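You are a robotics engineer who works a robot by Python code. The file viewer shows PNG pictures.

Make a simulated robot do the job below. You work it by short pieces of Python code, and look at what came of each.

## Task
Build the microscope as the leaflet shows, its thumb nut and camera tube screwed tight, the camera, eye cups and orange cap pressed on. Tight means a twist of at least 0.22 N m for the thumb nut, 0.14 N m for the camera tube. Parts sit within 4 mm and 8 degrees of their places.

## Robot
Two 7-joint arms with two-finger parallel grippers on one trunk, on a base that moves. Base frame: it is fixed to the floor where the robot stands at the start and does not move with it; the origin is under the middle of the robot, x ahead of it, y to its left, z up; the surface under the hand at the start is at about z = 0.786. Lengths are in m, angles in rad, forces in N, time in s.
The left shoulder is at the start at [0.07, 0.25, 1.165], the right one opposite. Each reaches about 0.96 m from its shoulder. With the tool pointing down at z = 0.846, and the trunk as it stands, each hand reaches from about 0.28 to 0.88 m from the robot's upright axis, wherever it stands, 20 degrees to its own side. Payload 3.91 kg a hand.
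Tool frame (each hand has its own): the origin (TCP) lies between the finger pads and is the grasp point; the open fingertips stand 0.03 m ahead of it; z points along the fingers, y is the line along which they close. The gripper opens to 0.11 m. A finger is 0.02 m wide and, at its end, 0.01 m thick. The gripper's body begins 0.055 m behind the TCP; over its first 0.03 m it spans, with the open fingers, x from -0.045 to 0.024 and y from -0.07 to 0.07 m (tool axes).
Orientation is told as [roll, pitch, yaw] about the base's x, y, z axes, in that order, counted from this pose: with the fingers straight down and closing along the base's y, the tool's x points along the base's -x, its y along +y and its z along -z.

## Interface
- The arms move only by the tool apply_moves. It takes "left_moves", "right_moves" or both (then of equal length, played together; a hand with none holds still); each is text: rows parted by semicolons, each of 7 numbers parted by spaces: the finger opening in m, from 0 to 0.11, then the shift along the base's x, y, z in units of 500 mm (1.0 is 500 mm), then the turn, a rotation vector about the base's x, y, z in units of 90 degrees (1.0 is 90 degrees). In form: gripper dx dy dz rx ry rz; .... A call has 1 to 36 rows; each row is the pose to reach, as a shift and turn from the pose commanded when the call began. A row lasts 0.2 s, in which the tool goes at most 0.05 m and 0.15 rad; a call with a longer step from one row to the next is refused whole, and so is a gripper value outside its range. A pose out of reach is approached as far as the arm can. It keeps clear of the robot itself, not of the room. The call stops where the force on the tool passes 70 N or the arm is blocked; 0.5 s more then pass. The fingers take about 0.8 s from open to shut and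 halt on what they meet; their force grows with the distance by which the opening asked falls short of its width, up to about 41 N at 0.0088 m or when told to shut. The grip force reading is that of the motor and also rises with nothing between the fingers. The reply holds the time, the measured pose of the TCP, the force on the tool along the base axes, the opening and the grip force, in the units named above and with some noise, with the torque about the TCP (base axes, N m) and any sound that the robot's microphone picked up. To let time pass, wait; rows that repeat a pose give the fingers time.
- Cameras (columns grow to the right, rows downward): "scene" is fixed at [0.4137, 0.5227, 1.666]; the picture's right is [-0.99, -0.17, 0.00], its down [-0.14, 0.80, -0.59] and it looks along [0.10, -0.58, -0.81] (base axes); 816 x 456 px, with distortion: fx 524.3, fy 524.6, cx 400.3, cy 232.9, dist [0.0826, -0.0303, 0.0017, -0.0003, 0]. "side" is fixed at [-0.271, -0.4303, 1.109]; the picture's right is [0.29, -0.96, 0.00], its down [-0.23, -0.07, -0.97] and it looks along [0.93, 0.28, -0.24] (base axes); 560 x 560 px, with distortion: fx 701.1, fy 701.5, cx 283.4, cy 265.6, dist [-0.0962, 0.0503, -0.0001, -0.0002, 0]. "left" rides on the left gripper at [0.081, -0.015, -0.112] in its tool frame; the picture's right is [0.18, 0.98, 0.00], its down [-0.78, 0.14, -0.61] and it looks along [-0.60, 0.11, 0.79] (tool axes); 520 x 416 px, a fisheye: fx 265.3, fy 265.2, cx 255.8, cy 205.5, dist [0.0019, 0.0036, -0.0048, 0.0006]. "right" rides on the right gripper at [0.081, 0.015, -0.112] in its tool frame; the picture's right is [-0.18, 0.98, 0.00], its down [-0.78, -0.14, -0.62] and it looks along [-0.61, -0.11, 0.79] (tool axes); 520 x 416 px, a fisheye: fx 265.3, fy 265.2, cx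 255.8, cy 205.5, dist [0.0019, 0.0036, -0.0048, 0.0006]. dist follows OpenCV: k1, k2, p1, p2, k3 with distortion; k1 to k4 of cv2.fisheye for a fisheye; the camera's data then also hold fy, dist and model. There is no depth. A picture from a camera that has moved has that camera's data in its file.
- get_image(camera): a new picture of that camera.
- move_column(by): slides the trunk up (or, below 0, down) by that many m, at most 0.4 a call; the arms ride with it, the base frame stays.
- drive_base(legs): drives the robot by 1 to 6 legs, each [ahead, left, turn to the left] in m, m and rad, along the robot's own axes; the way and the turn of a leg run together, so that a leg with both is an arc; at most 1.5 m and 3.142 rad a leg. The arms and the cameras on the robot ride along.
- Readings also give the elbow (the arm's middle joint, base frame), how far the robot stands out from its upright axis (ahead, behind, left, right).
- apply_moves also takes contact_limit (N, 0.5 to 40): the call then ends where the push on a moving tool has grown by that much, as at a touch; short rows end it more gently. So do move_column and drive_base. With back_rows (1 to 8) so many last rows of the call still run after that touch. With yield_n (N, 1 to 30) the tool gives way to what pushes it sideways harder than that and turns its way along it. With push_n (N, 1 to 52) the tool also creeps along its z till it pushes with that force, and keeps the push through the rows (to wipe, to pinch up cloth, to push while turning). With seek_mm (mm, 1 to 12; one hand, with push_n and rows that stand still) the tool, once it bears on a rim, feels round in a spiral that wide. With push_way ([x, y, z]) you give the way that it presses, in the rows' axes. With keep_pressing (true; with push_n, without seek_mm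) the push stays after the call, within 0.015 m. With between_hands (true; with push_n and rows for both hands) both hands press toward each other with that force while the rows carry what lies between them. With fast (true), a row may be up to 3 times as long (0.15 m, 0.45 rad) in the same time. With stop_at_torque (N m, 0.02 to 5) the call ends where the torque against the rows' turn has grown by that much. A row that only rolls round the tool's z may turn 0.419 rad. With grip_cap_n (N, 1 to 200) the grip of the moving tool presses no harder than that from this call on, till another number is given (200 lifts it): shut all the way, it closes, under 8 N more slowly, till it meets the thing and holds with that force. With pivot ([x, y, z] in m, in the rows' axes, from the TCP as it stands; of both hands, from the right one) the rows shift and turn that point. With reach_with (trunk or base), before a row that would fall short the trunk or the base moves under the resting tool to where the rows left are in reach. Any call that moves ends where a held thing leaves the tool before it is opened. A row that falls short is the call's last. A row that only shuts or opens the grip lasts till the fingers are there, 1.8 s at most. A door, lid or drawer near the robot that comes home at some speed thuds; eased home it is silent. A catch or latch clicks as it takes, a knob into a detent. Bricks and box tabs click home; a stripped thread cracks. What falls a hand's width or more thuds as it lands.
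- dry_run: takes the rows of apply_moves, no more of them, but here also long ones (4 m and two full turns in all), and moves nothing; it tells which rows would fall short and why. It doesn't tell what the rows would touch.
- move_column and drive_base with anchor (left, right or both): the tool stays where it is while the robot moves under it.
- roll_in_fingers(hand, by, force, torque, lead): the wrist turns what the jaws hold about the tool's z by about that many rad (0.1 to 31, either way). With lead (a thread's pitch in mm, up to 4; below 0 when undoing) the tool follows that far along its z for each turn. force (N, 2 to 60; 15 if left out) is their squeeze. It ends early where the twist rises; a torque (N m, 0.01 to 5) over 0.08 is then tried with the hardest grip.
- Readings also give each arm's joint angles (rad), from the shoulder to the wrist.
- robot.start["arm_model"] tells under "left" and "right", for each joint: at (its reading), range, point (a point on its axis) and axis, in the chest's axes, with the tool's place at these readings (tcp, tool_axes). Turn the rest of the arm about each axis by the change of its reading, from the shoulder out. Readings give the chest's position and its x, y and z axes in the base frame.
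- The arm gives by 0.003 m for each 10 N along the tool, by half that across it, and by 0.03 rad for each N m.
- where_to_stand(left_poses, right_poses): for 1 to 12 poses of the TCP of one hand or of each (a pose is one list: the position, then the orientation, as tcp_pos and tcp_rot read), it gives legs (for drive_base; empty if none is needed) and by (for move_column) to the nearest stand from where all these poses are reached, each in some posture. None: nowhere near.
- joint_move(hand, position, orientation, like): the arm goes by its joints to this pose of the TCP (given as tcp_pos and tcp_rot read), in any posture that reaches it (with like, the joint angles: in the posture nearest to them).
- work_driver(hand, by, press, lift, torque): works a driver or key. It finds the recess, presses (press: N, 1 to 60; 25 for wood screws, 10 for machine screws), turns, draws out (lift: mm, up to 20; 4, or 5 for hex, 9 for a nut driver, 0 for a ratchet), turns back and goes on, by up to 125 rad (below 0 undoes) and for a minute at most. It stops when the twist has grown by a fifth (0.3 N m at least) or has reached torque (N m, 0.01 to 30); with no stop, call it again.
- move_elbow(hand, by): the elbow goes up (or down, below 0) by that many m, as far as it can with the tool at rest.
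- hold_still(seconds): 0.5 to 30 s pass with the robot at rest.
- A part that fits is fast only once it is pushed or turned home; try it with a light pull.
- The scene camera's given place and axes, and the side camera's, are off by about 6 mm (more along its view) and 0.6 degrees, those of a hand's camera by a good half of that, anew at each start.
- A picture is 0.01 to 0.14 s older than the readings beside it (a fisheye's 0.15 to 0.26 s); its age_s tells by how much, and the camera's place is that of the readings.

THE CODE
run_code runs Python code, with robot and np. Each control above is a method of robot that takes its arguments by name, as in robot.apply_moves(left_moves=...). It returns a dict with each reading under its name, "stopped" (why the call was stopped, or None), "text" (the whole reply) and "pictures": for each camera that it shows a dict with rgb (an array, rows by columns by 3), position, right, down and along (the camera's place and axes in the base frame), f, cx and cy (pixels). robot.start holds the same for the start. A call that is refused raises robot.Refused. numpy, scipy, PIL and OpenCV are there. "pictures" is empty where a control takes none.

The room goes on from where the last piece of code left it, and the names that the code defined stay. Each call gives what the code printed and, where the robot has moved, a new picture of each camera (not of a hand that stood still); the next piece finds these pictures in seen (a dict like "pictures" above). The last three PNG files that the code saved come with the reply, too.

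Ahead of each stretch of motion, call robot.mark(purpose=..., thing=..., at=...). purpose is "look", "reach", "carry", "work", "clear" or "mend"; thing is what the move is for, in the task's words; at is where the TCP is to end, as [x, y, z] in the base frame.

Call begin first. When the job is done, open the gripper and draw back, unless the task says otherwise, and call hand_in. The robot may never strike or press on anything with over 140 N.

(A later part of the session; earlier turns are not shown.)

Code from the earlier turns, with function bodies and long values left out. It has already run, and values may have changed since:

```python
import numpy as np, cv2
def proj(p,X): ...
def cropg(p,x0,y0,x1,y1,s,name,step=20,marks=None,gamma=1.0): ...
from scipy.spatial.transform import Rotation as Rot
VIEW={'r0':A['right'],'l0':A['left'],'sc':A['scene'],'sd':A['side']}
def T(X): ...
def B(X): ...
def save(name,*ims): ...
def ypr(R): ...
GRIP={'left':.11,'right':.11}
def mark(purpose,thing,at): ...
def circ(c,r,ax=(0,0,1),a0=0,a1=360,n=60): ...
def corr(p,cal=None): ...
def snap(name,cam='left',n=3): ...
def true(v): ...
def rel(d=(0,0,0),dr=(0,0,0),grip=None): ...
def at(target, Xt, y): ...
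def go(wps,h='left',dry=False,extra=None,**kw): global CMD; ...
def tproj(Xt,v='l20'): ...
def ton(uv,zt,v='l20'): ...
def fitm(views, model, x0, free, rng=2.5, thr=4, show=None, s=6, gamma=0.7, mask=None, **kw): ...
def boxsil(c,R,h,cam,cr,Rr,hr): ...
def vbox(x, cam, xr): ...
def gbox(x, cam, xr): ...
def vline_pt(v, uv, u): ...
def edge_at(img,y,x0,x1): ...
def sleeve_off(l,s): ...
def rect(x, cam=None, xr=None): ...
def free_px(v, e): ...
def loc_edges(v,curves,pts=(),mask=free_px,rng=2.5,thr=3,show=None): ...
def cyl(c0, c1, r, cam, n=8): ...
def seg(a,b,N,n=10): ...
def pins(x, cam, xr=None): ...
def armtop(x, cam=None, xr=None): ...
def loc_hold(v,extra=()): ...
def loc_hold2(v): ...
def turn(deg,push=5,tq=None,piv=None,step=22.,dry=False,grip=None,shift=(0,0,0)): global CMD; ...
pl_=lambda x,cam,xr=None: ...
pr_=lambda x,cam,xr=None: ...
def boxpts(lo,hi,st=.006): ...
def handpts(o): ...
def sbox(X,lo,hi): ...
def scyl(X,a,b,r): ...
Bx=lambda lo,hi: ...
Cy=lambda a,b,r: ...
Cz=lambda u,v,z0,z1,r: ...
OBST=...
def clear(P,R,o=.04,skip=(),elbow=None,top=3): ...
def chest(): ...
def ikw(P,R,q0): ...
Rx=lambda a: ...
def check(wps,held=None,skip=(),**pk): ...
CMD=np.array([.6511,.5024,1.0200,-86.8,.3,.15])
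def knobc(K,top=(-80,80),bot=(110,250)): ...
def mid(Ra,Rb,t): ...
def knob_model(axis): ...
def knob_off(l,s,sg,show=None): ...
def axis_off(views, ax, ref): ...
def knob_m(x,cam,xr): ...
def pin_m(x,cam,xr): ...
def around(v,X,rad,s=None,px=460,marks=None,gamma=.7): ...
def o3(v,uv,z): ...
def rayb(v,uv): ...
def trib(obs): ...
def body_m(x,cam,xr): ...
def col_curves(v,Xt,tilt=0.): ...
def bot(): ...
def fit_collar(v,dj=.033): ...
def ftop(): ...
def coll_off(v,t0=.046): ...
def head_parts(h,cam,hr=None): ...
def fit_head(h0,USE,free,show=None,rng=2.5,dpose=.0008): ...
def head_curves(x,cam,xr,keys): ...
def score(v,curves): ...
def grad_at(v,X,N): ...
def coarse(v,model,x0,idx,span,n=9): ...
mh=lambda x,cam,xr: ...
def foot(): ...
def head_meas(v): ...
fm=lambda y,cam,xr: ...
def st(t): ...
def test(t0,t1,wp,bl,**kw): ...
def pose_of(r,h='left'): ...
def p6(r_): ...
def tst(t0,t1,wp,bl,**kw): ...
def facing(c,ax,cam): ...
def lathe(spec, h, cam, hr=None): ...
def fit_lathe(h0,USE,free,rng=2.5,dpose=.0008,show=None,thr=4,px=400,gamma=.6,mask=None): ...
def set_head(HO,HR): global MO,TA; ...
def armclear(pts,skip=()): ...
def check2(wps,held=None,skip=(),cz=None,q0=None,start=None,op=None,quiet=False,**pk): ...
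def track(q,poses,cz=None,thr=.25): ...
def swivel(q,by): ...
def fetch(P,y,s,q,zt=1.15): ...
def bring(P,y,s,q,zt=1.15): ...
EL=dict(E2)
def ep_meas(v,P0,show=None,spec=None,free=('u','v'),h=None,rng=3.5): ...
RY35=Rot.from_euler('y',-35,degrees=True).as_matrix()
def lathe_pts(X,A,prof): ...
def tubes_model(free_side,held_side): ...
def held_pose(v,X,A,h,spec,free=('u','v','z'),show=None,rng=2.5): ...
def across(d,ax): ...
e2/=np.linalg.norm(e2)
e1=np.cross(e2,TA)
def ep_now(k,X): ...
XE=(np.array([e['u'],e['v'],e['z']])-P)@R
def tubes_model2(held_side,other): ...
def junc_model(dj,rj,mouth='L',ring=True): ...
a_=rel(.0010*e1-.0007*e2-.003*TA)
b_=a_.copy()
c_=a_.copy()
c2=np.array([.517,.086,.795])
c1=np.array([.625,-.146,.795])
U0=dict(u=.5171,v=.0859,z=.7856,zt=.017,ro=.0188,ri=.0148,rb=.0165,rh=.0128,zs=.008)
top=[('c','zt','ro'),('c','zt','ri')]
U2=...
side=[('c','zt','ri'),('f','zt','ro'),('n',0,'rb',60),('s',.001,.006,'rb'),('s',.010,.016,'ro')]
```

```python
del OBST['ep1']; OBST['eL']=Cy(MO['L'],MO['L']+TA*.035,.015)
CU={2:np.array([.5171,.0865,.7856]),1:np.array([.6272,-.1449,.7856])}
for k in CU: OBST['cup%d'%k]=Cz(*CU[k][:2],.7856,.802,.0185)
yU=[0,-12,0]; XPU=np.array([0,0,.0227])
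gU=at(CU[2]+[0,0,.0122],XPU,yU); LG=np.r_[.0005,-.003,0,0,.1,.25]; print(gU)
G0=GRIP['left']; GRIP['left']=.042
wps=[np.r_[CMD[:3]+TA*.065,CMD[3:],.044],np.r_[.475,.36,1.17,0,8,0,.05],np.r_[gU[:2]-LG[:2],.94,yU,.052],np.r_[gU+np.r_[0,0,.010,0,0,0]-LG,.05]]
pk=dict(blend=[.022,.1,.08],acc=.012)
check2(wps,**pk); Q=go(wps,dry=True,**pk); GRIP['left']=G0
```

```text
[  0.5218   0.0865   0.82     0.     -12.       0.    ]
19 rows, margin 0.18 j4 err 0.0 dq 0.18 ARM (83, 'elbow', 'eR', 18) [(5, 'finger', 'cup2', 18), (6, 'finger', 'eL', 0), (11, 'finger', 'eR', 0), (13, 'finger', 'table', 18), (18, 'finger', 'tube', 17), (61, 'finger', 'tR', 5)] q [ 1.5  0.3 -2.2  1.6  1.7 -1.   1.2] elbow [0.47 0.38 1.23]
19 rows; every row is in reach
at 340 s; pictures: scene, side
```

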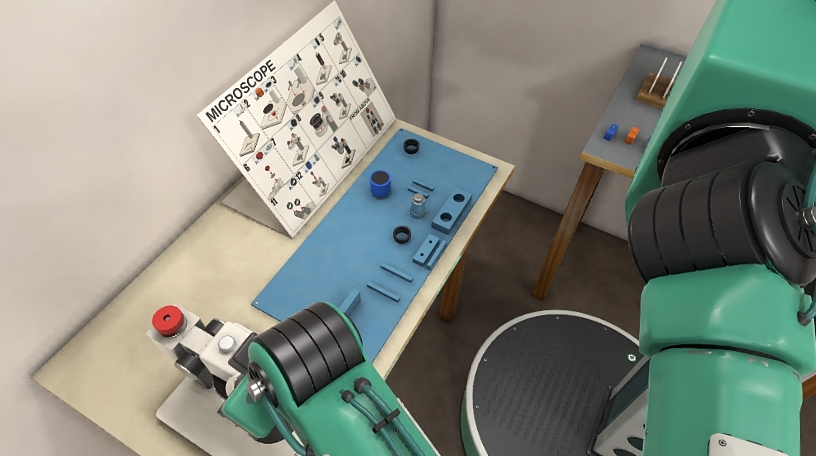

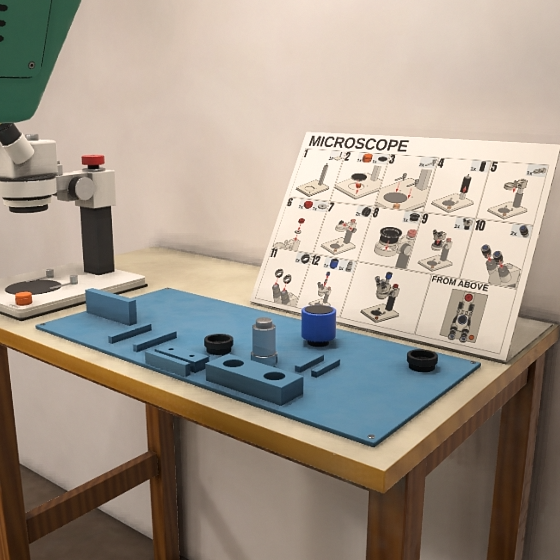

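```python
mark('clear','eyepiece',CMD[:3]+TA*.05)
r=go([rel(grip=.042)],n=1)
snap('l86',n=4)
wps[1][2]=1.178
mark('reach','eye cup',gU)
r=go(wps,extra=[.05],**pk)
snap('l87',n=4); snap('sc35','scene',n=6); snap('sd39','side',n=6)
UL=dict(U2); UL.update(au=0,av=0,zt=.0164,ro=.0184,ri=.0145,rb=.0158,rh=.013)
SPU=[('c','zt','ri'),('n','zt','ro',60),('f','zt','ro',60),('f',0,'rh',70)]
e=ep_meas('l87',CU[2],'a.png',spec=SPU,h=UL,free=('u','v')); P,R=true('l87'); d=np.array([e['u'],e['v'],e['z']+.0122])-(P+R@XPU); print(np.round(d*1000,1))
e=ep_meas('l87',CU[2],None,spec=SPU,h=UL,free=('u','v','z'))
```

```text
t 341.0 stop: None | pos [ 442.8  526.  1095. ] ypr [ 1.03 28.2  -0.19] F [-0.2 -0.4  0. ] M [-0.   -0.02  0.  ] open 0.0418 0.0 
   q [2.231, 1.93, -2.161, 2.251, 1.241, -1.278, 0.396] elbow [0.   0.63 1.2 ] chest z 1.2889
   lag [ 1.1 -4.1 -0.2 -0.   0.   0.1]
t 346.0 stop: None | pos [522.4  85.3 829.3] ypr [ -0.01 -11.74   0.24] F [-0.4  0.8 -0.5] M [-0.03  0.02  0.  ] open 0.0506 0.1 
   q [1.436, 0.333, -2.142, 1.613, 1.618, -1.026, 1.236] elbow [0.47 0.38 1.23] chest z 1.2925
   lag [ 1.1 -4.2 -0.7 -0.   0.4  0.5]
{'u': 517.45, 'v': 88.35} n 80 med 0.35 
[-0.4  2.9 -9.2]
{'u': 515.97, 'v': 87.66, 'z': 789.32} n 80 med 0.28
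at 346 s; pictures: scene, left, side, a.png
```

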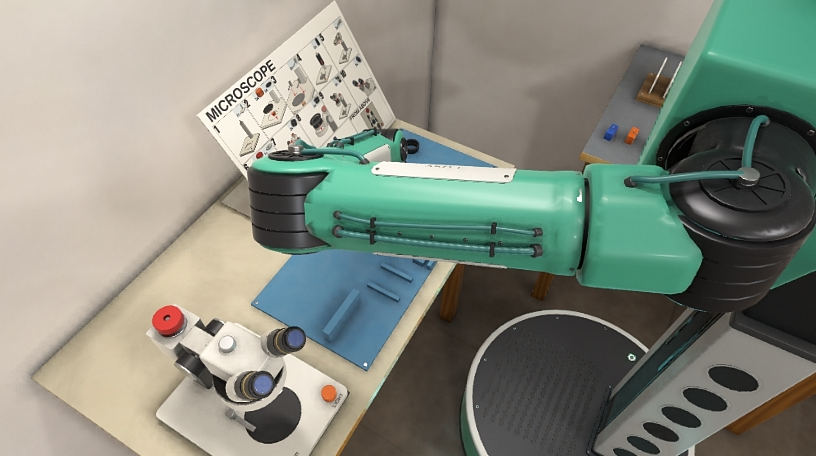

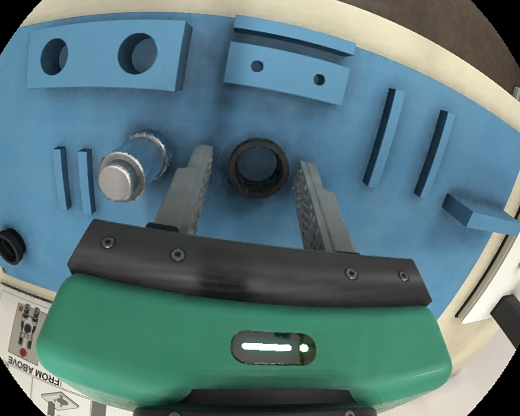

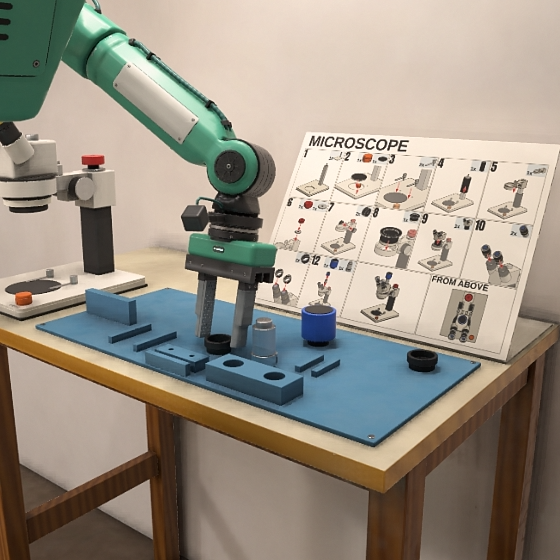

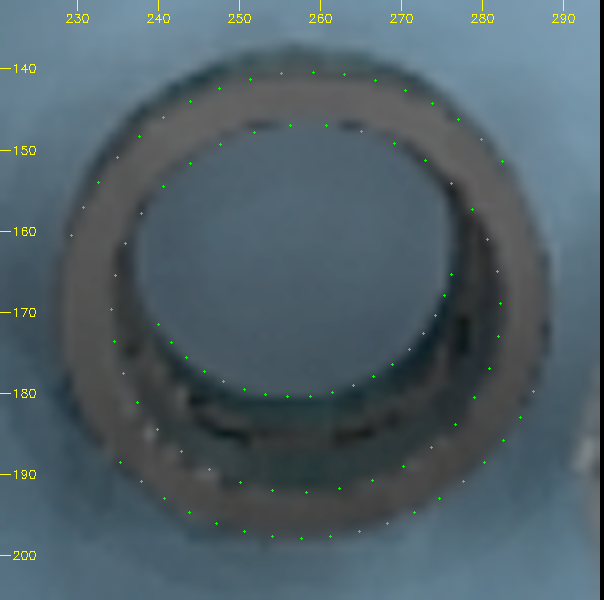

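```python
r=go([rel([-.0004,.0024,-.0088],grip=.047)],extra=[0],acc=.008)
snap('l88',n=5)
SPU=[('c','zt','ri'),('f','zt','ro',50),('f',0,'rh',70)]
e=ep_meas('l88',CU[2],'a.png',spec=SPU,h=UL,free=('u','v','ri','rh','ro'))
P,R=true('l88'); XU=(np.array([e['u'],e['v'],e['z']])-P)@R; AU=np.array([0,0,1.])@R; print(P,XU,AU); UL.update({k:e[k] for k in('ri','rh','ro')})
# the eyepieces as they now sit
TOP={}
for k in 'RL':
    h=dict(EL); h.update(u=MO[k][0],v=MO[k][1],z=MO[k][2],au=TA[0]/10,av=TA[1]/10)
    e=fit_lathe(h,{v:[('c','zt','rl'),('f','zt','rt',50),('s',.011,.026,'rb')] for v in (['sc35','l85','l86','l81'] if k=='R' else ['sc35','l86'])},['u','v','z'],rng=2.5,show='b.png' if k=='R' else None)
    TOP[k]=np.array([e['u'],e['v'],e['z']]); print(k,across(TOP[k]-MO[k],TA))
```

```text
t 347.6 stop: None | pos [521.6  87.3 820.9] ypr [ -0.1  -11.97   0.38] F [-0.5 -0.7 -0.1] M [0.   0.   0.02] open 0.0349 40.8 
   q [1.421, 0.337, -2.143, 1.599, 1.613, -1.023, 1.223] elbow [0.47 0.38 1.22] chest z 1.2925
   lag [ 0.7 -4.6 -0.3 -0.1  0.1  0.6]
{'u': 515.53, 'v': 87.34, 'ri': 14.72, 'rh': 13.5, 'ro': 18.99} n 63 med 0.18 
[0.5216 0.0873 0.8209] [-0.0013 -0.0002  0.0358] [ 0.2052  0.0064 -0.9786]
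{'u': 461.6, 'v': 465.86, 'z': 1063.65} n 264 med 0.28 {'sc35': [-0.5, -0.8, 0.4], 'l85': [0.7, -0.1, -0.1], 'l86': [0.6, -0.3, -0.3], 'l81': [-0.8, 1.1, 0.0]}
R [-0.43 -1.71  0.54]
{'u': 459.14, 'v': 527.53, 'z': 1064.01} n 114 med 0.21 {'sc35': [0.2, 0.0, 0.2], 'l86': [-0.2, -0.0, -0.2]}
L [-0.83 -1.98  1.26]
at 348 s; pictures: scene, left, side, a.png, b.png
```

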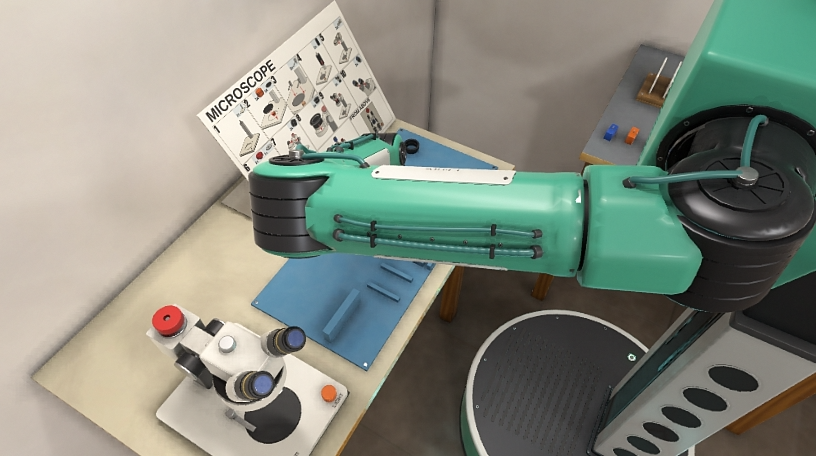

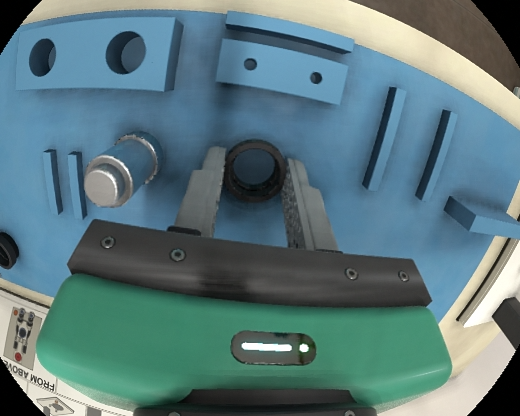

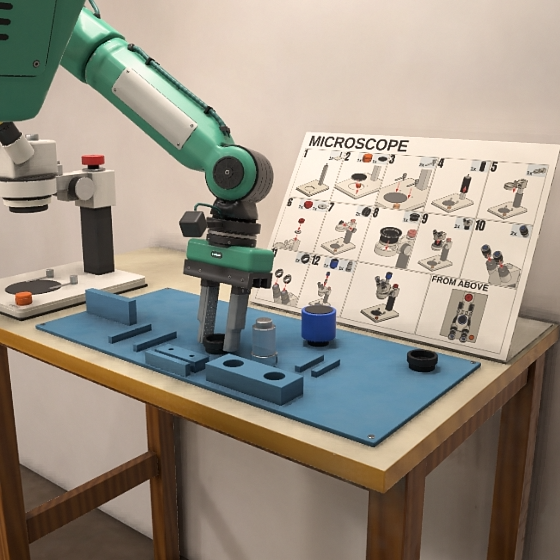

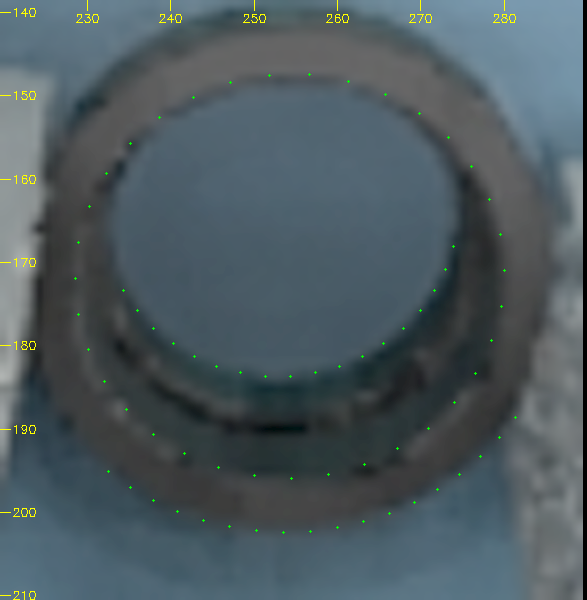

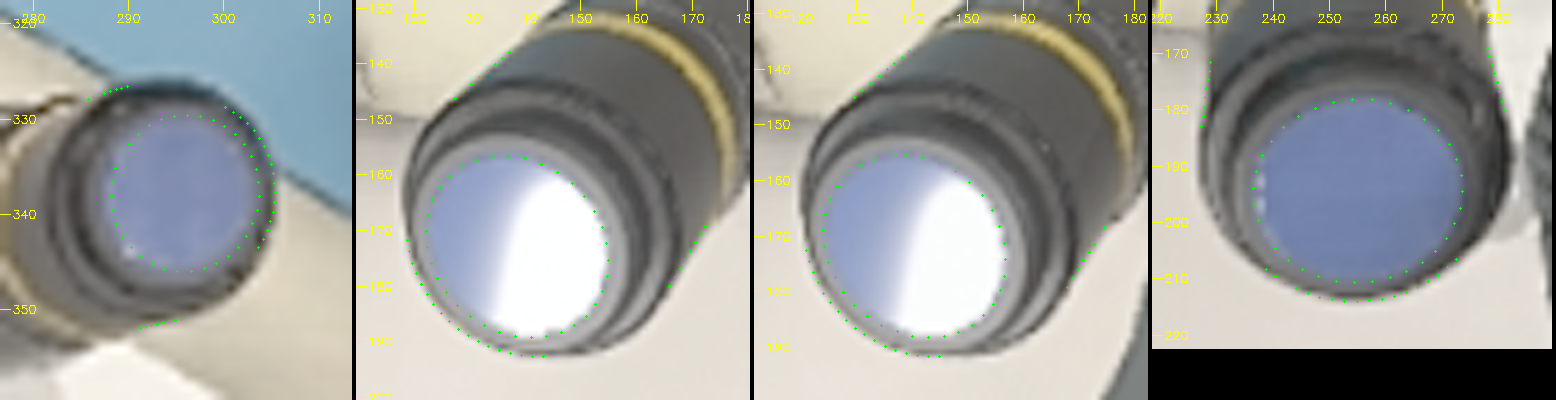

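```python
HR=Rot.from_euler('z',1.9,degrees=True).as_matrix(); HO=np.array([.5169,.4988,.9272]); set_head(HO,HR); HX=np.r_[HO,0,0,np.radians(1.9)/10]
for k in 'RL': OBST['e'+k]=Cy(MO[k],MO[k]+TA*.035,.015); print(k,across(TOP[k]-MO[k],TA))
XU=np.array([-.0016,-.0002,.0357])
held=lathe_pts(XU,AU,[(0,.016),(.008,.0185),(.0164,.0185)])
yT=ypr(HR@RY35@R); tg=at(MO['R']+TA*.0395,XU,yT); print(tg)
LAG=np.r_[.0012,-.0024,0,.15,0,.25]
wps=[np.r_[CMD[:3]+[0,0,.13],CMD[3:]],np.r_[.475,.37,1.165,0,8,0],np.r_[tg[:3]+TA*.022,yT]-LAG,tg-LAG]
pk=dict(blend=[.075,.1,.015],acc=.011)
check2(wps,held,skip=('cup2',),**pk); Q=go(wps,dry=True,**pk)
```

```text
R [-0.59 -0.13  0.61]
L [-0.72 -0.38  1.15]
[ 0.4243  0.4647  1.128   1.9625 23.1597  0.4037]
18 rows, margin 0.12 j4 err 0.0 dq 0.17 ARM (74, 'elbow', 'eR', 0) [(5, 'held', 'eR', 17), (5, 'held', 'table', 0), (9, 'finger', 'eR', 17), (9, 'finger', 'table', 0), (19, 'finger', 'eL', 17), (27, 'finger', 'tube', 0)] q [ 2.2  1.8 -2.1  2.4  1.3 -1.4  0.6] elbow [0.03 0.65 1.24]
18 rows; every row is in reach
at 348 s; pictures: scene, side
```

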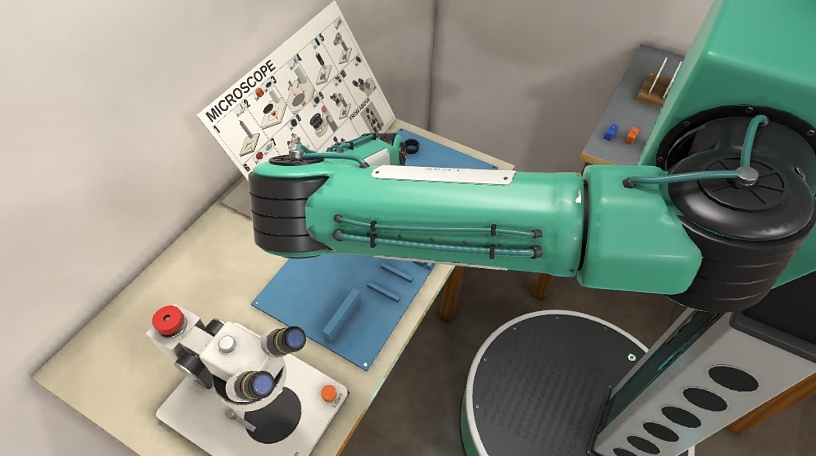

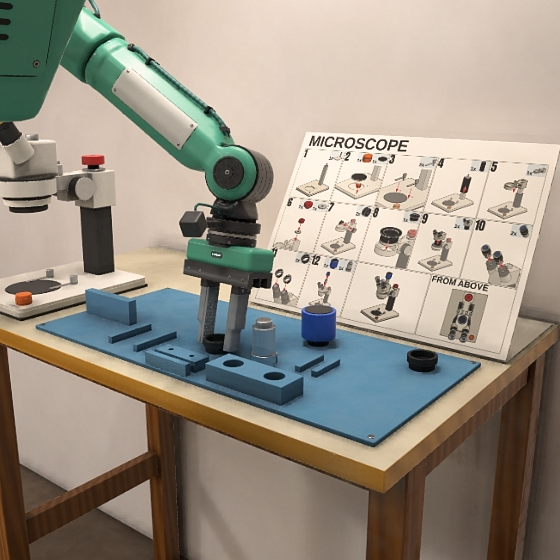

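```python
mark('carry','eye cup',tg[:3]-TA*.011)
r=go(wps,extra=[0,0],**pk)
snap('l89',n=6); snap('sc36','scene',n=4)
q=corr(VIEW['l89']); P,R=true('l89'); c=P+R@XU; a=R@AU
mk=[proj(q,B(X)) for X in (circ(c,UL['rh'],a,n=30)[0],circ(c+a*.0164,UL['ri'],a,n=30)[0],circ(TOP['R']+TA*EL['zt'],EL['rl'],TA,n=30)[0])]
save('a.png',cropg(VIEW['l89'],210,110,300,210,7,None,10,gamma=.55,marks=mk),cropg(VIEW['l89'],210,110,380,210,5,None,10,gamma=.55))
```

```text
t 352.6 stop: None | pos [ 423.1  464.3 1126.9] ypr [ 1.77 23.21  0.32] F [ 0.3 -1.1  0.4] M [ 0.01  0.   -0.01] open 0.0349 40.7 
   q [2.238, 1.826, -2.107, 2.393, 1.306, -1.435, 0.621] elbow [0.03 0.65 1.23] chest z 1.2918
   lag [-0.  -2.8 -1.1 -0.   0.   0.2]
at 353 s; pictures: scene, left, side, a.png
```

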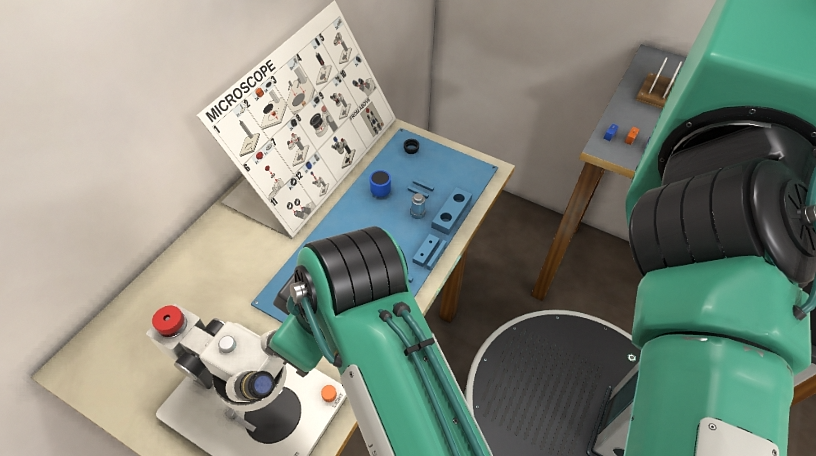

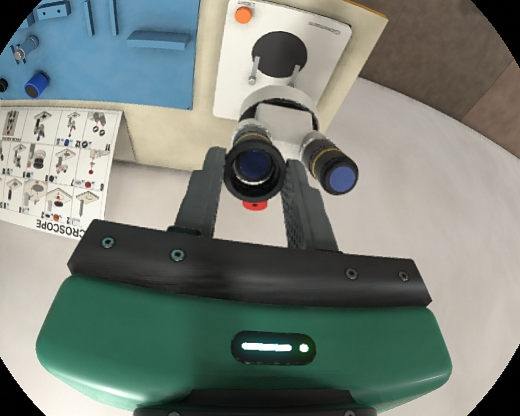

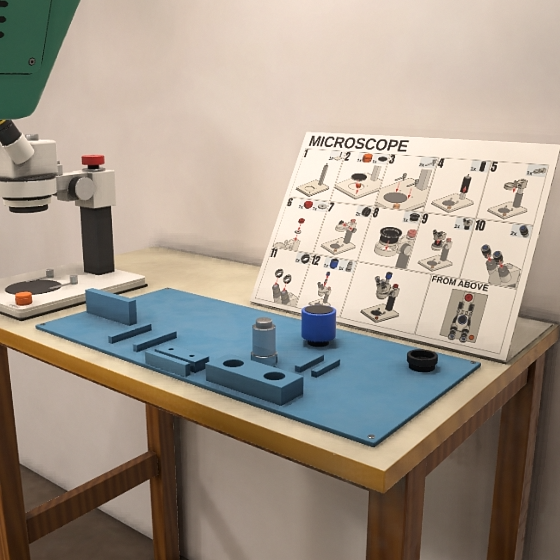

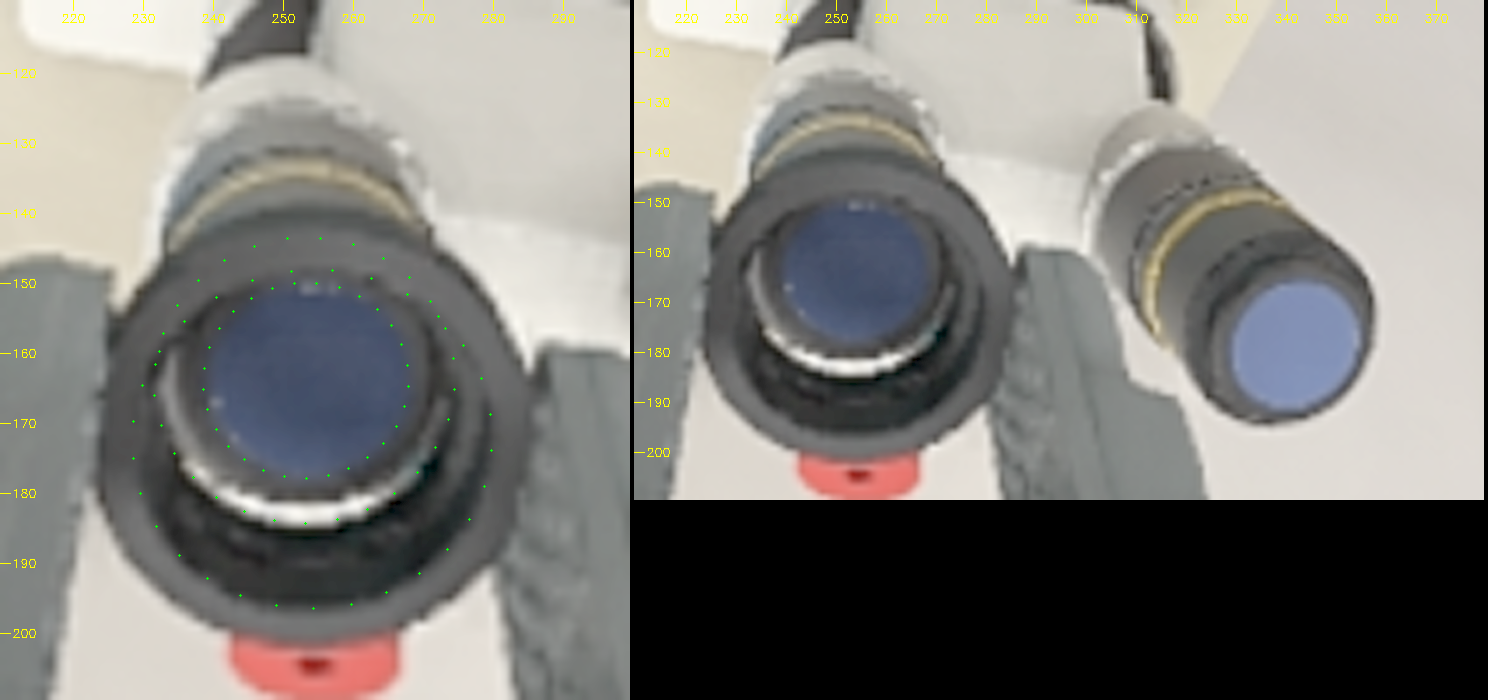

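```python
def cup_off(v,k,show=None):
    c,a=held_pose(v,XU,AU,UL,[('c','zt','ri'),('f','zt','ro',50),('f',0,'rh',70)],free=('u','v'),rng=1.5)
    h=dict(EL); h.update(u=TOP[k][0],v=TOP[k][1],z=TOP[k][2],au=TA[0]/10,av=TA[1]/10)
    e=fit_lathe(h,{v:[('f','zt','rl',140)]},['u','v'],rng=2.5,dpose=1e-6,show=show,px=500)
    t=np.array([e['u'],e['v'],e['z']])+TA*EL['zt']
    # slide the fitted point along its ray to the known plane of the eyepiece's top
    cam=T(corr(VIEW[v])['position']); t0=TOP[k]+TA*EL['zt']; t=cam+(t-cam)*((t0-cam)@TA)/((t-cam)@TA)
    P,R=true(v); c0=P+R@XU; c=cam+(c-cam)*((c0-cam)@TA)/((c-cam)@TA)
    print('cup - eyepiece top',across(c-t,TA),'axis err',np.degrees(across(a-TA,TA)/1000)); return across(c-t,TA)/1000
d=cup_off('l89','R','a.png')
```

```text
{'u': 438.4, 'v': 464.73} n 69 med 0.30 
  held in tool [-1.39 -0.16 35.6 ] [ 0.205  0.007 -0.979]
{'u': 461.7, 'v': 466.35} n 16 med 0.28 
cup - eyepiece top [-1.18 -0.87  3.8 ] axis err [-0.059   0.2269 -0.0006]
at 353 s; pictures: a.png
```

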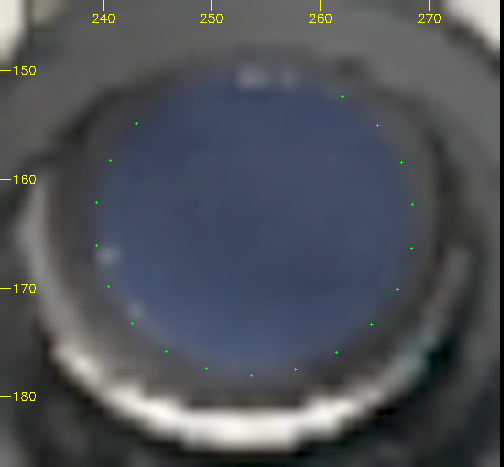

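```python
e2=np.cross(TA,[1,0,0]); e2/=np.linalg.norm(e2); e1=np.cross(e2,TA)
a_=rel(.0010*e1+.0007*e2-.0015*TA); c_=a_.copy(); c_[:3]-=.012*TA
r=go([a_,c_],v=.003,acc=.002,blend=.0006,contact_limit=7)
print(ep_now('R',XU))
```

```text
t 354.0 stop: None | pos [ 429.6  465.3 1118.9] ypr [ 1.77 23.16  0.24] F [-4.2  0.2  5.2] M [-0.06  0.05 -0.04] open 0.0349 40.8 
   q [2.218, 1.805, -2.128, 2.372, 1.288, -1.398, 0.625] elbow [0.04 0.65 1.24] chest z 1.2933
   > heard: snap
   lag [-2.1 -2.7  1.3 -0.  -0.   0.1]
[-0.91  0.27 28.97]
at 354 s; pictures: scene, left, side
```

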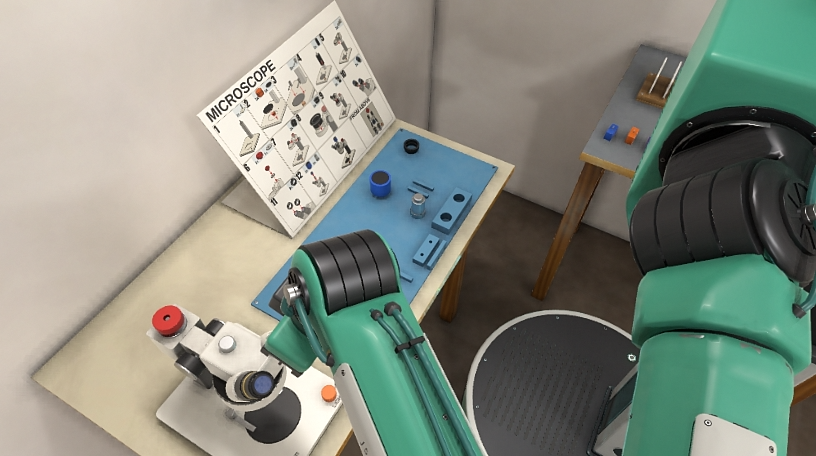

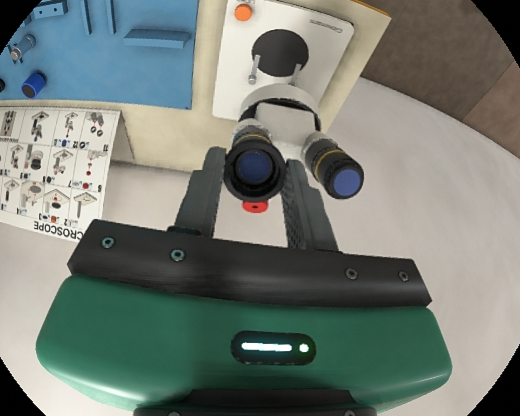

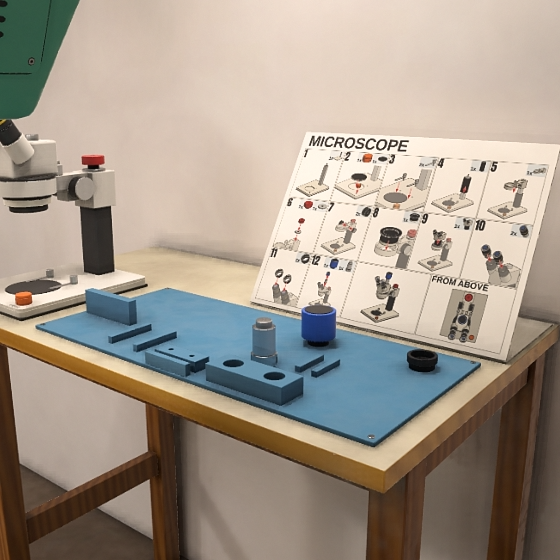

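```python
def lens_px(v):
    P,R=true(v); c=P+R@XU; a=R@AU; h=dict(EL); o=c-a*.0285; h.update(u=o[0],v=o[1],z=o[2],au=a[0]/10,av=a[1]/10)
    e=fit_lathe(h,{v:[('f','zt','rl',140)]},['u','v'],rng=2.5,dpose=1e-6); t=np.array([e['u'],e['v'],e['z']])+a*EL['zt']; return np.round(proj(corr(VIEW[v]),B(t))[0],2)
snap('l90',n=5); print(lens_px('l90'))
mark('work','eye cup',CMD[:3]+TA*.0065)
r=go([rel(TA*.0065)],v=.004,acc=.003,extra=[0]); print(ep_now('R',XU))
snap('l91',n=5); print(lens_px('l91'))
save('a.png',*[cropg(VIEW[v],215,110,295,210,6,None,10,gamma=.55) for v in('l90','l91')])
```

```text
{'u': 463.27, 'v': 467.27} n 14 med 0.42 
[254.74 169.51]
t 355.0 stop: None | pos [ 428.3  464.2 1122.5] ypr [ 1.82 23.12  0.39] F [-0.6 -0.  -0.6] M [0.03 0.03 0.03] open 0.0349 40.7 
   q [2.217, 1.806, -2.115, 2.379, 1.293, -1.408, 0.628] elbow [0.04 0.65 1.24] chest z 1.292
   lag [ 0.4 -3.7 -0.4  0.  -0.   0.2]
[ 0.13 -0.68 32.66]
{'u': 462.71, 'v': 465.86} n 12 med 0.20 
[253.71 170.02]
at 355 s; pictures: scene, side, a.png
```

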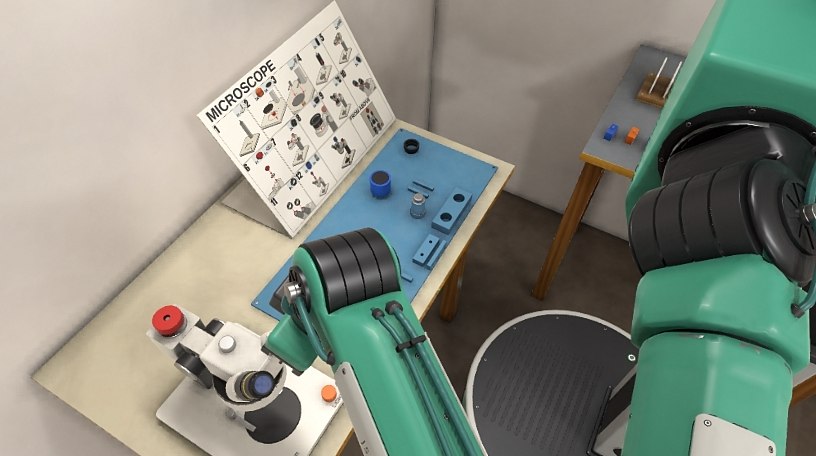

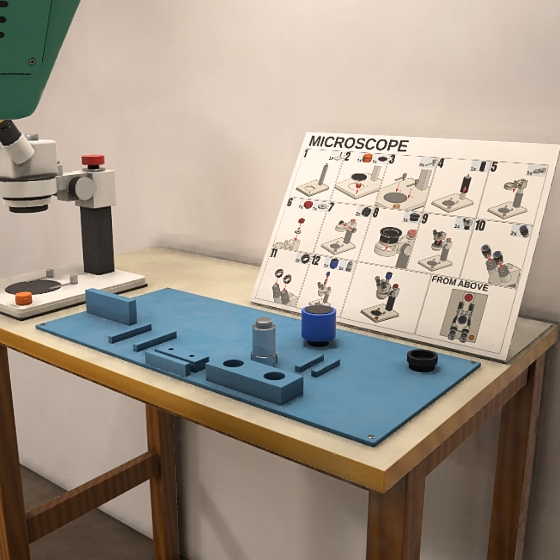

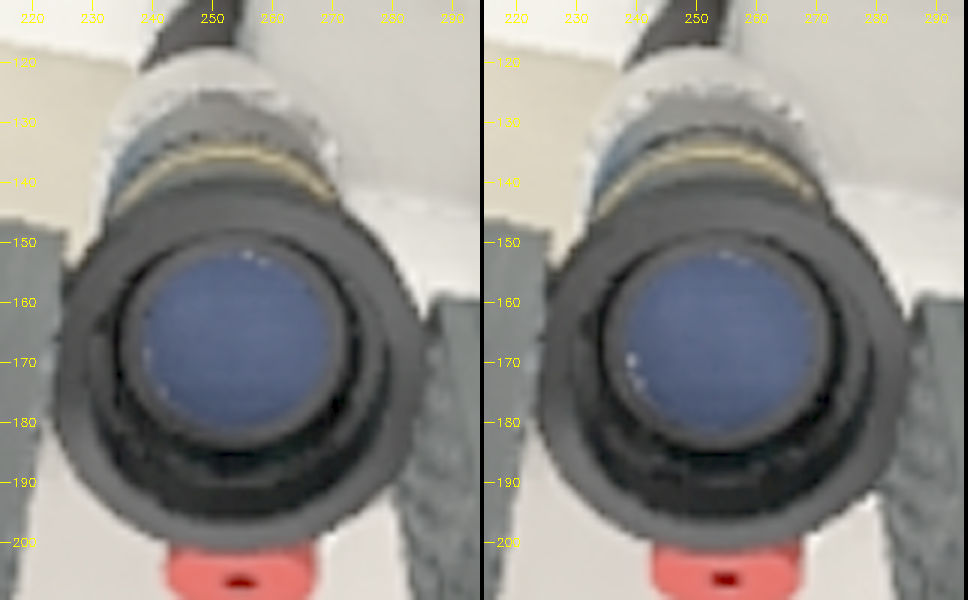

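```python
r=go([rel(-TA*.008)],v=.004,acc=.003,contact_limit=7); print(ep_now('R',XU))
del OBST['cup2']; OBST['cR']=Cy(MO['R']+TA*.029,MO['R']+TA*.0455,.0185)
yU=[0,-4,0]; XPU=np.array([0,0,.0218])
gU=at(CU[1]+[0,0,.0122],XPU,yU); LG=np.r_[.0005,-.0035,0,0,.1,.3]; print(gU)
G0=GRIP['left']; GRIP['left']=.047
wps=[np.r_[CMD[:3]+TA*.04,CMD[3:],.048],np.r_[.48,.33,1.15,0,8,0,.05],np.r_[.60,-.10,.98,yU,.052],np.r_[gU[:2]-LG[:2],.90,yU,.052],np.r_[gU+np.r_[0,0,.010,0,0,0]-LG,.05]]
pk=dict(blend=[.015,.1,.08,.04],acc=.012)
check2(wps,**pk); Q=go(wps,dry=True,**pk); GRIP['left']=G0
```

```text
t 356.0 stop: stopped in row 3 (left hand): the force on the tool changed by as much as was asked; the commanded pose now lies on the row's line, as far along as the tool got | pos [ 430.6  464.4 1120.9] ypr [ 1.8  23.15  0.33] F [ 0.2 -0.2  0. ] M [0.   0.02 0.04] open 0.0349 41.5 
   q [2.21, 1.805, -2.117, 2.375, 1.29, -1.398, 0.627] elbow [0.04 0.65 1.24] chest z 1.292
   > stopped in row 3 (left hand): the force on the tool changed by as much as was asked; the commanded pose now lies on the row's line, as far along as the tool got
[ 1.08 -0.54 30.07]
[ 0.6287 -0.1449  0.8195  0.     -4.      0.    ]
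22 rows, margin 0.11 j4 err 0.0 dq 0.19 ARM (126, 'fore', 'leaflet', 21) [(3, 'finger', 'cR', 0), (4, 'finger', 'cup1', 21), (9, 'finger', 'eR', 0), (13, 'finger', 'table', 21), (94, 'finger', 'cam', 17), (115, 'body', 'cR', 6)] q [ 1.3 -0.3 -2.   0.8  1.7 -1.2  1. ] elbow [0.46 0.14 1.17]
22 rows; every row is in reach
at 356 s; pictures: scene, side
```

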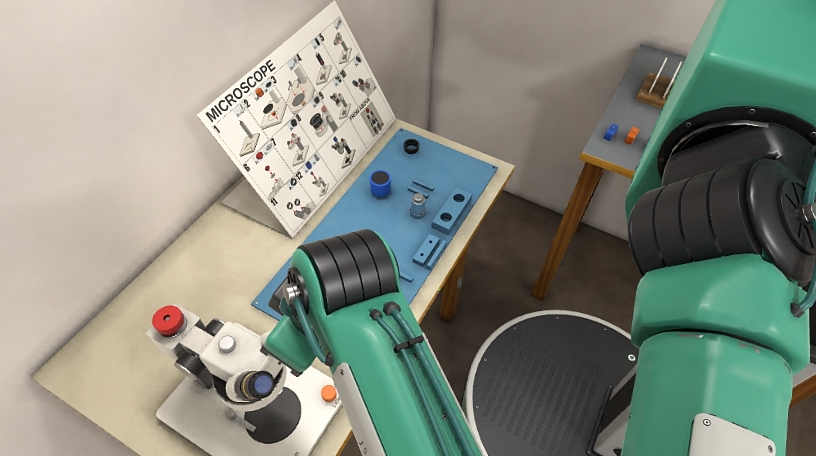

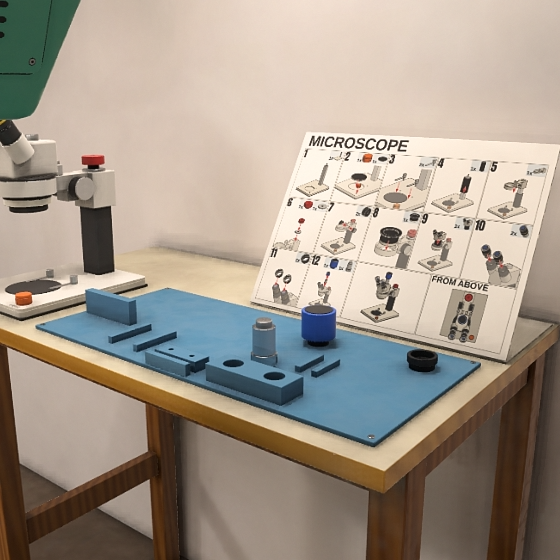

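```python
mark('clear','eye cup',CMD[:3]+TA*.045)
r=go([rel(grip=.048)],n=1)
snap('l92',n=4)
wps[0][:3]=CMD[:3]+TA*.046; wps[1][2]=1.16
mark('reach','eye cup',gU)
r=go(wps,extra=[.05],**pk)
snap('l93',n=4); snap('sc37','scene',n=6); snap('sd40','side',n=6)
SPU=[('c','zt','ri'),('f','zt','ro',50),('f',0,'rh',70),('n',0,'rb',50)]
e=ep_meas('l93',CU[1],'a.png',spec=SPU,h=UL,free=('u','v')); P,R=true('l93'); d=np.array([e['u'],e['v'],e['z']+.0122])-(P+R@XPU); print(np.round(d*1000,1))
```

```text
t 356.6 stop: None | pos [ 430.1  464.7 1121.2] ypr [ 1.81 23.07  0.34] F [0.6 0.6 0.6] M [-0.01 -0.   -0.02] open 0.0481 0.1 
   q [2.21, 1.806, -2.115, 2.375, 1.29, -1.4, 0.627] elbow [0.04 0.65 1.24] chest z 1.2921
   lag [ 0.5 -3.3  0.9 -0.  -0.1  0.2]
t 362.3 stop: None | pos [ 627.1 -145.1  828. ] ypr [ 0.02 -3.75  0.16] F [-0.  -0.2 -0.7] M [ 0.01 -0.02 -0.01] open 0.0509 0.1 
   q [1.297, -0.258, -2.028, 0.799, 1.705, -1.143, 1.066] elbow [0.47 0.14 1.18] chest z 1.2931
   lag [-1.1 -3.7 -1.5  0.   0.3  0.5]
{'u': 626.83, 'v': -144.03} n 89 med 0.30 
[ 1.2  1.  -8.4]
at 362 s; pictures: scene, left, side, a.png
```

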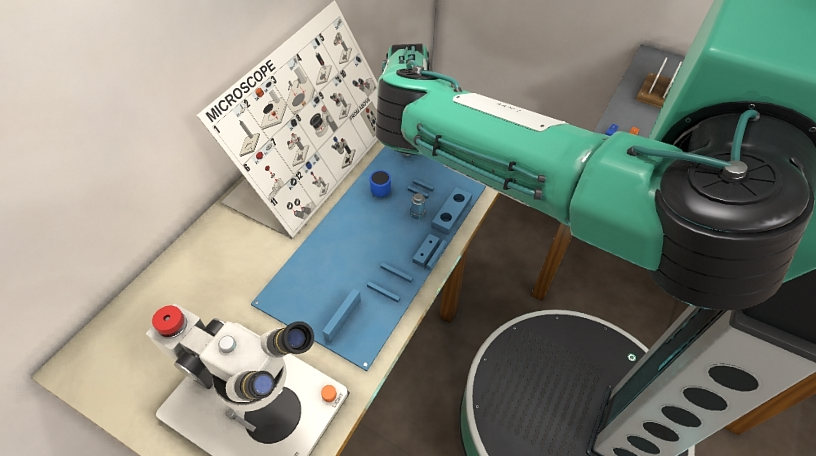

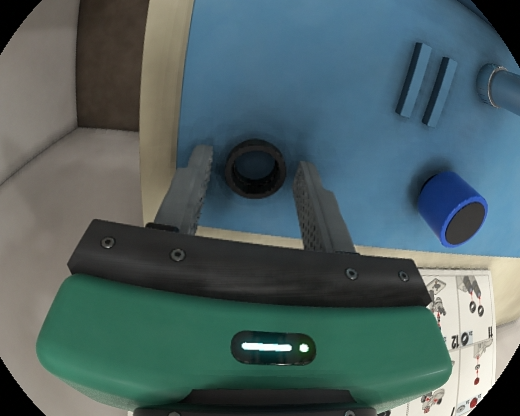

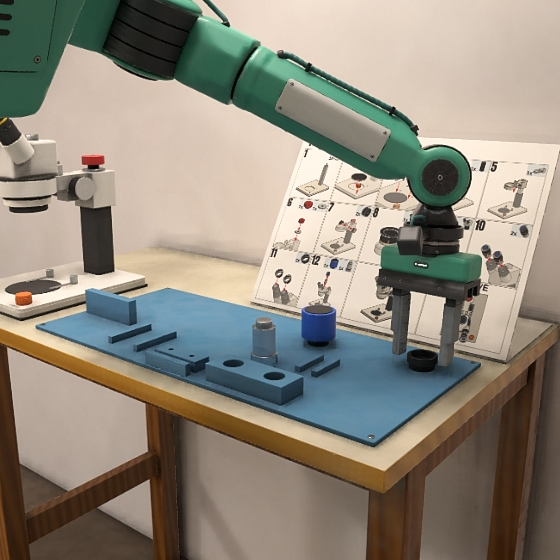

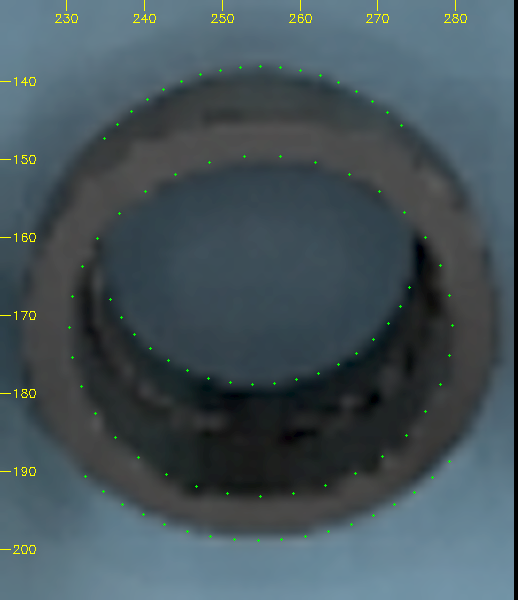

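```python
r=go([rel([.0008,.0008,-.0085],grip=.047)],extra=[0],acc=.008)
snap('l94',n=5)
e=ep_meas('l94',CU[1],None,spec=SPU,h=UL,free=('u','v'))
P,R=true('l94'); XU=(np.array([e['u'],e['v'],e['z']])-P)@R; AU=np.array([0,0,1.])@R; print(P,XU,AU)
h=dict(EL); k='L'; h.update(u=TOP[k][0],v=TOP[k][1],z=TOP[k][2],au=TA[0]/10,av=TA[1]/10)
e=fit_lathe(h,{v:[('c','zt','rl'),('f','zt','rt',50),('s',.011,.026,'rb')] for v in ['sc37','l92','l89','l86']},['u','v','z'],rng=2.5)
TOP[k]=np.array([e['u'],e['v'],e['z']]); print(k,across(TOP[k]-MO[k],TA))
held=lathe_pts(XU,AU,[(0,.016),(.008,.0185),(.0164,.0185)])
yT=ypr(HR@RY35@R); tg=at(TOP['L']+TA*.039,XU,yT); print(tg)
LAG=np.r_[.0003,-.003,-.0006,.1,0,.2]
wps=[np.r_[CMD[:3]+[-.01,.01,.12],CMD[3:]],np.r_[.48,.33,1.195,0,14,0],np.r_[tg[:3]+TA*.034+[0,-.004,.006],yT]-LAG,tg-LAG]
pk=dict(blend=[.075,.1,.022],acc=.011)
check2(wps,held,skip=('cup1',),**pk); Q=go(wps,dry=True,**pk)
```

```text
t 364.0 stop: None | pos [ 628.6 -143.9  820.6] ypr [ 0.07 -3.78 -0.14] F [0.3 1.3 0.1] M [-0.03 -0.04  0.  ] open 0.0358 41.0 
   q [1.283, -0.258, -2.026, 0.784, 1.7, -1.134, 1.054] elbow [0.47 0.14 1.18] chest z 1.2931
   lag [-0.4 -3.3 -0.5  0.1  0.3  0.2]
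{'u': 627.3, 'v': -143.84} n 86 med 0.30 
[ 0.6286 -0.1439  0.8206] [-0.001   0.0001  0.035 ] [ 0.0668 -0.0017 -0.9976]
{'u': 459.2, 'v': 527.52, 'z': 1064.11} n 240 med 0.19 {'sc37': [-0.0, -0.2, 0.2], 'l92': [0.3, -0.3, 0.7], 'l89': [-0.0, 0.5, -0.6], 'l86': [-0.3, 0.1, -0.3]}
L [-0.6  -0.39  1.2 ]
[ 0.4179  0.5261  1.1255  1.9404 31.1655 -0.152 ]
24 rows, margin 0.13 j4 err 0.0 dq 0.17 ARM (124, 'fore', 'leaflet', 0) [(6, 'held', 'eL', 23), (6, 'held', 'table', 0), (10, 'finger', 'table', 0), (11, 'finger', 'eL', 23), (17, 'finger', 'cR', 23), (28, 'held', 'cR', 23)] q [ 2.2  2.  -2.   2.3  1.3 -1.3  0.4] elbow [-0.03  0.62  1.2 ]
24 rows; every row is in reach
at 364 s; pictures: scene, left, side
```

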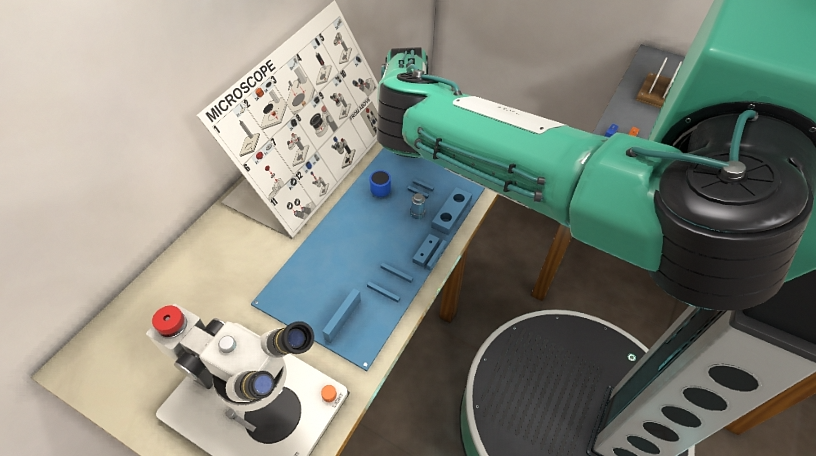

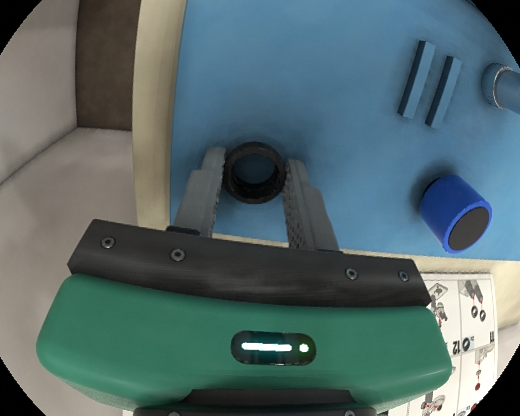

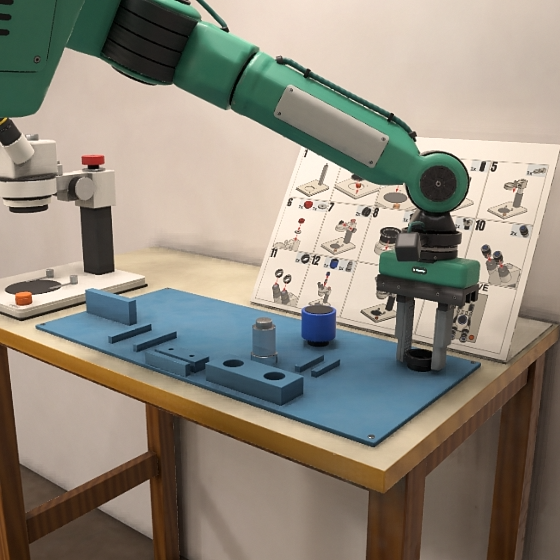

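```python
mark('carry','eye cup',tg[:3]-TA*.011)
r=go(wps,extra=[0,0],**pk)
snap('l95',n=6); snap('sc38','scene',n=4)
d=cup_off('l95','L','a.png')
cropg(VIEW['l95'],130,100,300,215,6,'b.png',10,gamma=.55)
```

```text
t 369.9 stop: None | pos [ 417.6  526.5 1126.2] ypr [ 2.03 31.35 -0.15] F [-0.7  0.2 -0.3] M [0.01 0.04 0.  ] open 0.0358 40.5 
   q [2.311, 2.044, -2.103, 2.321, 1.246, -1.374, 0.356] elbow [-0.02  0.62  1.18] chest z 1.2955
   lag [ 0.1 -2.6  0.1  0.2  0.2  0.2]
{'u': 437.34, 'v': 527.15} n 69 med 0.39 
  held in tool [-1.59 -0.   35.33] [ 0.067 -0.002 -0.998]
{'u': 459.22, 'v': 527.26} n 8 med 0.26 
cup - eyepiece top [0.63 0.61 4.81] axis err [-0.1186 -0.0338 -0.    ]
at 370 s; pictures: scene, left, side, a.png, b.png
```

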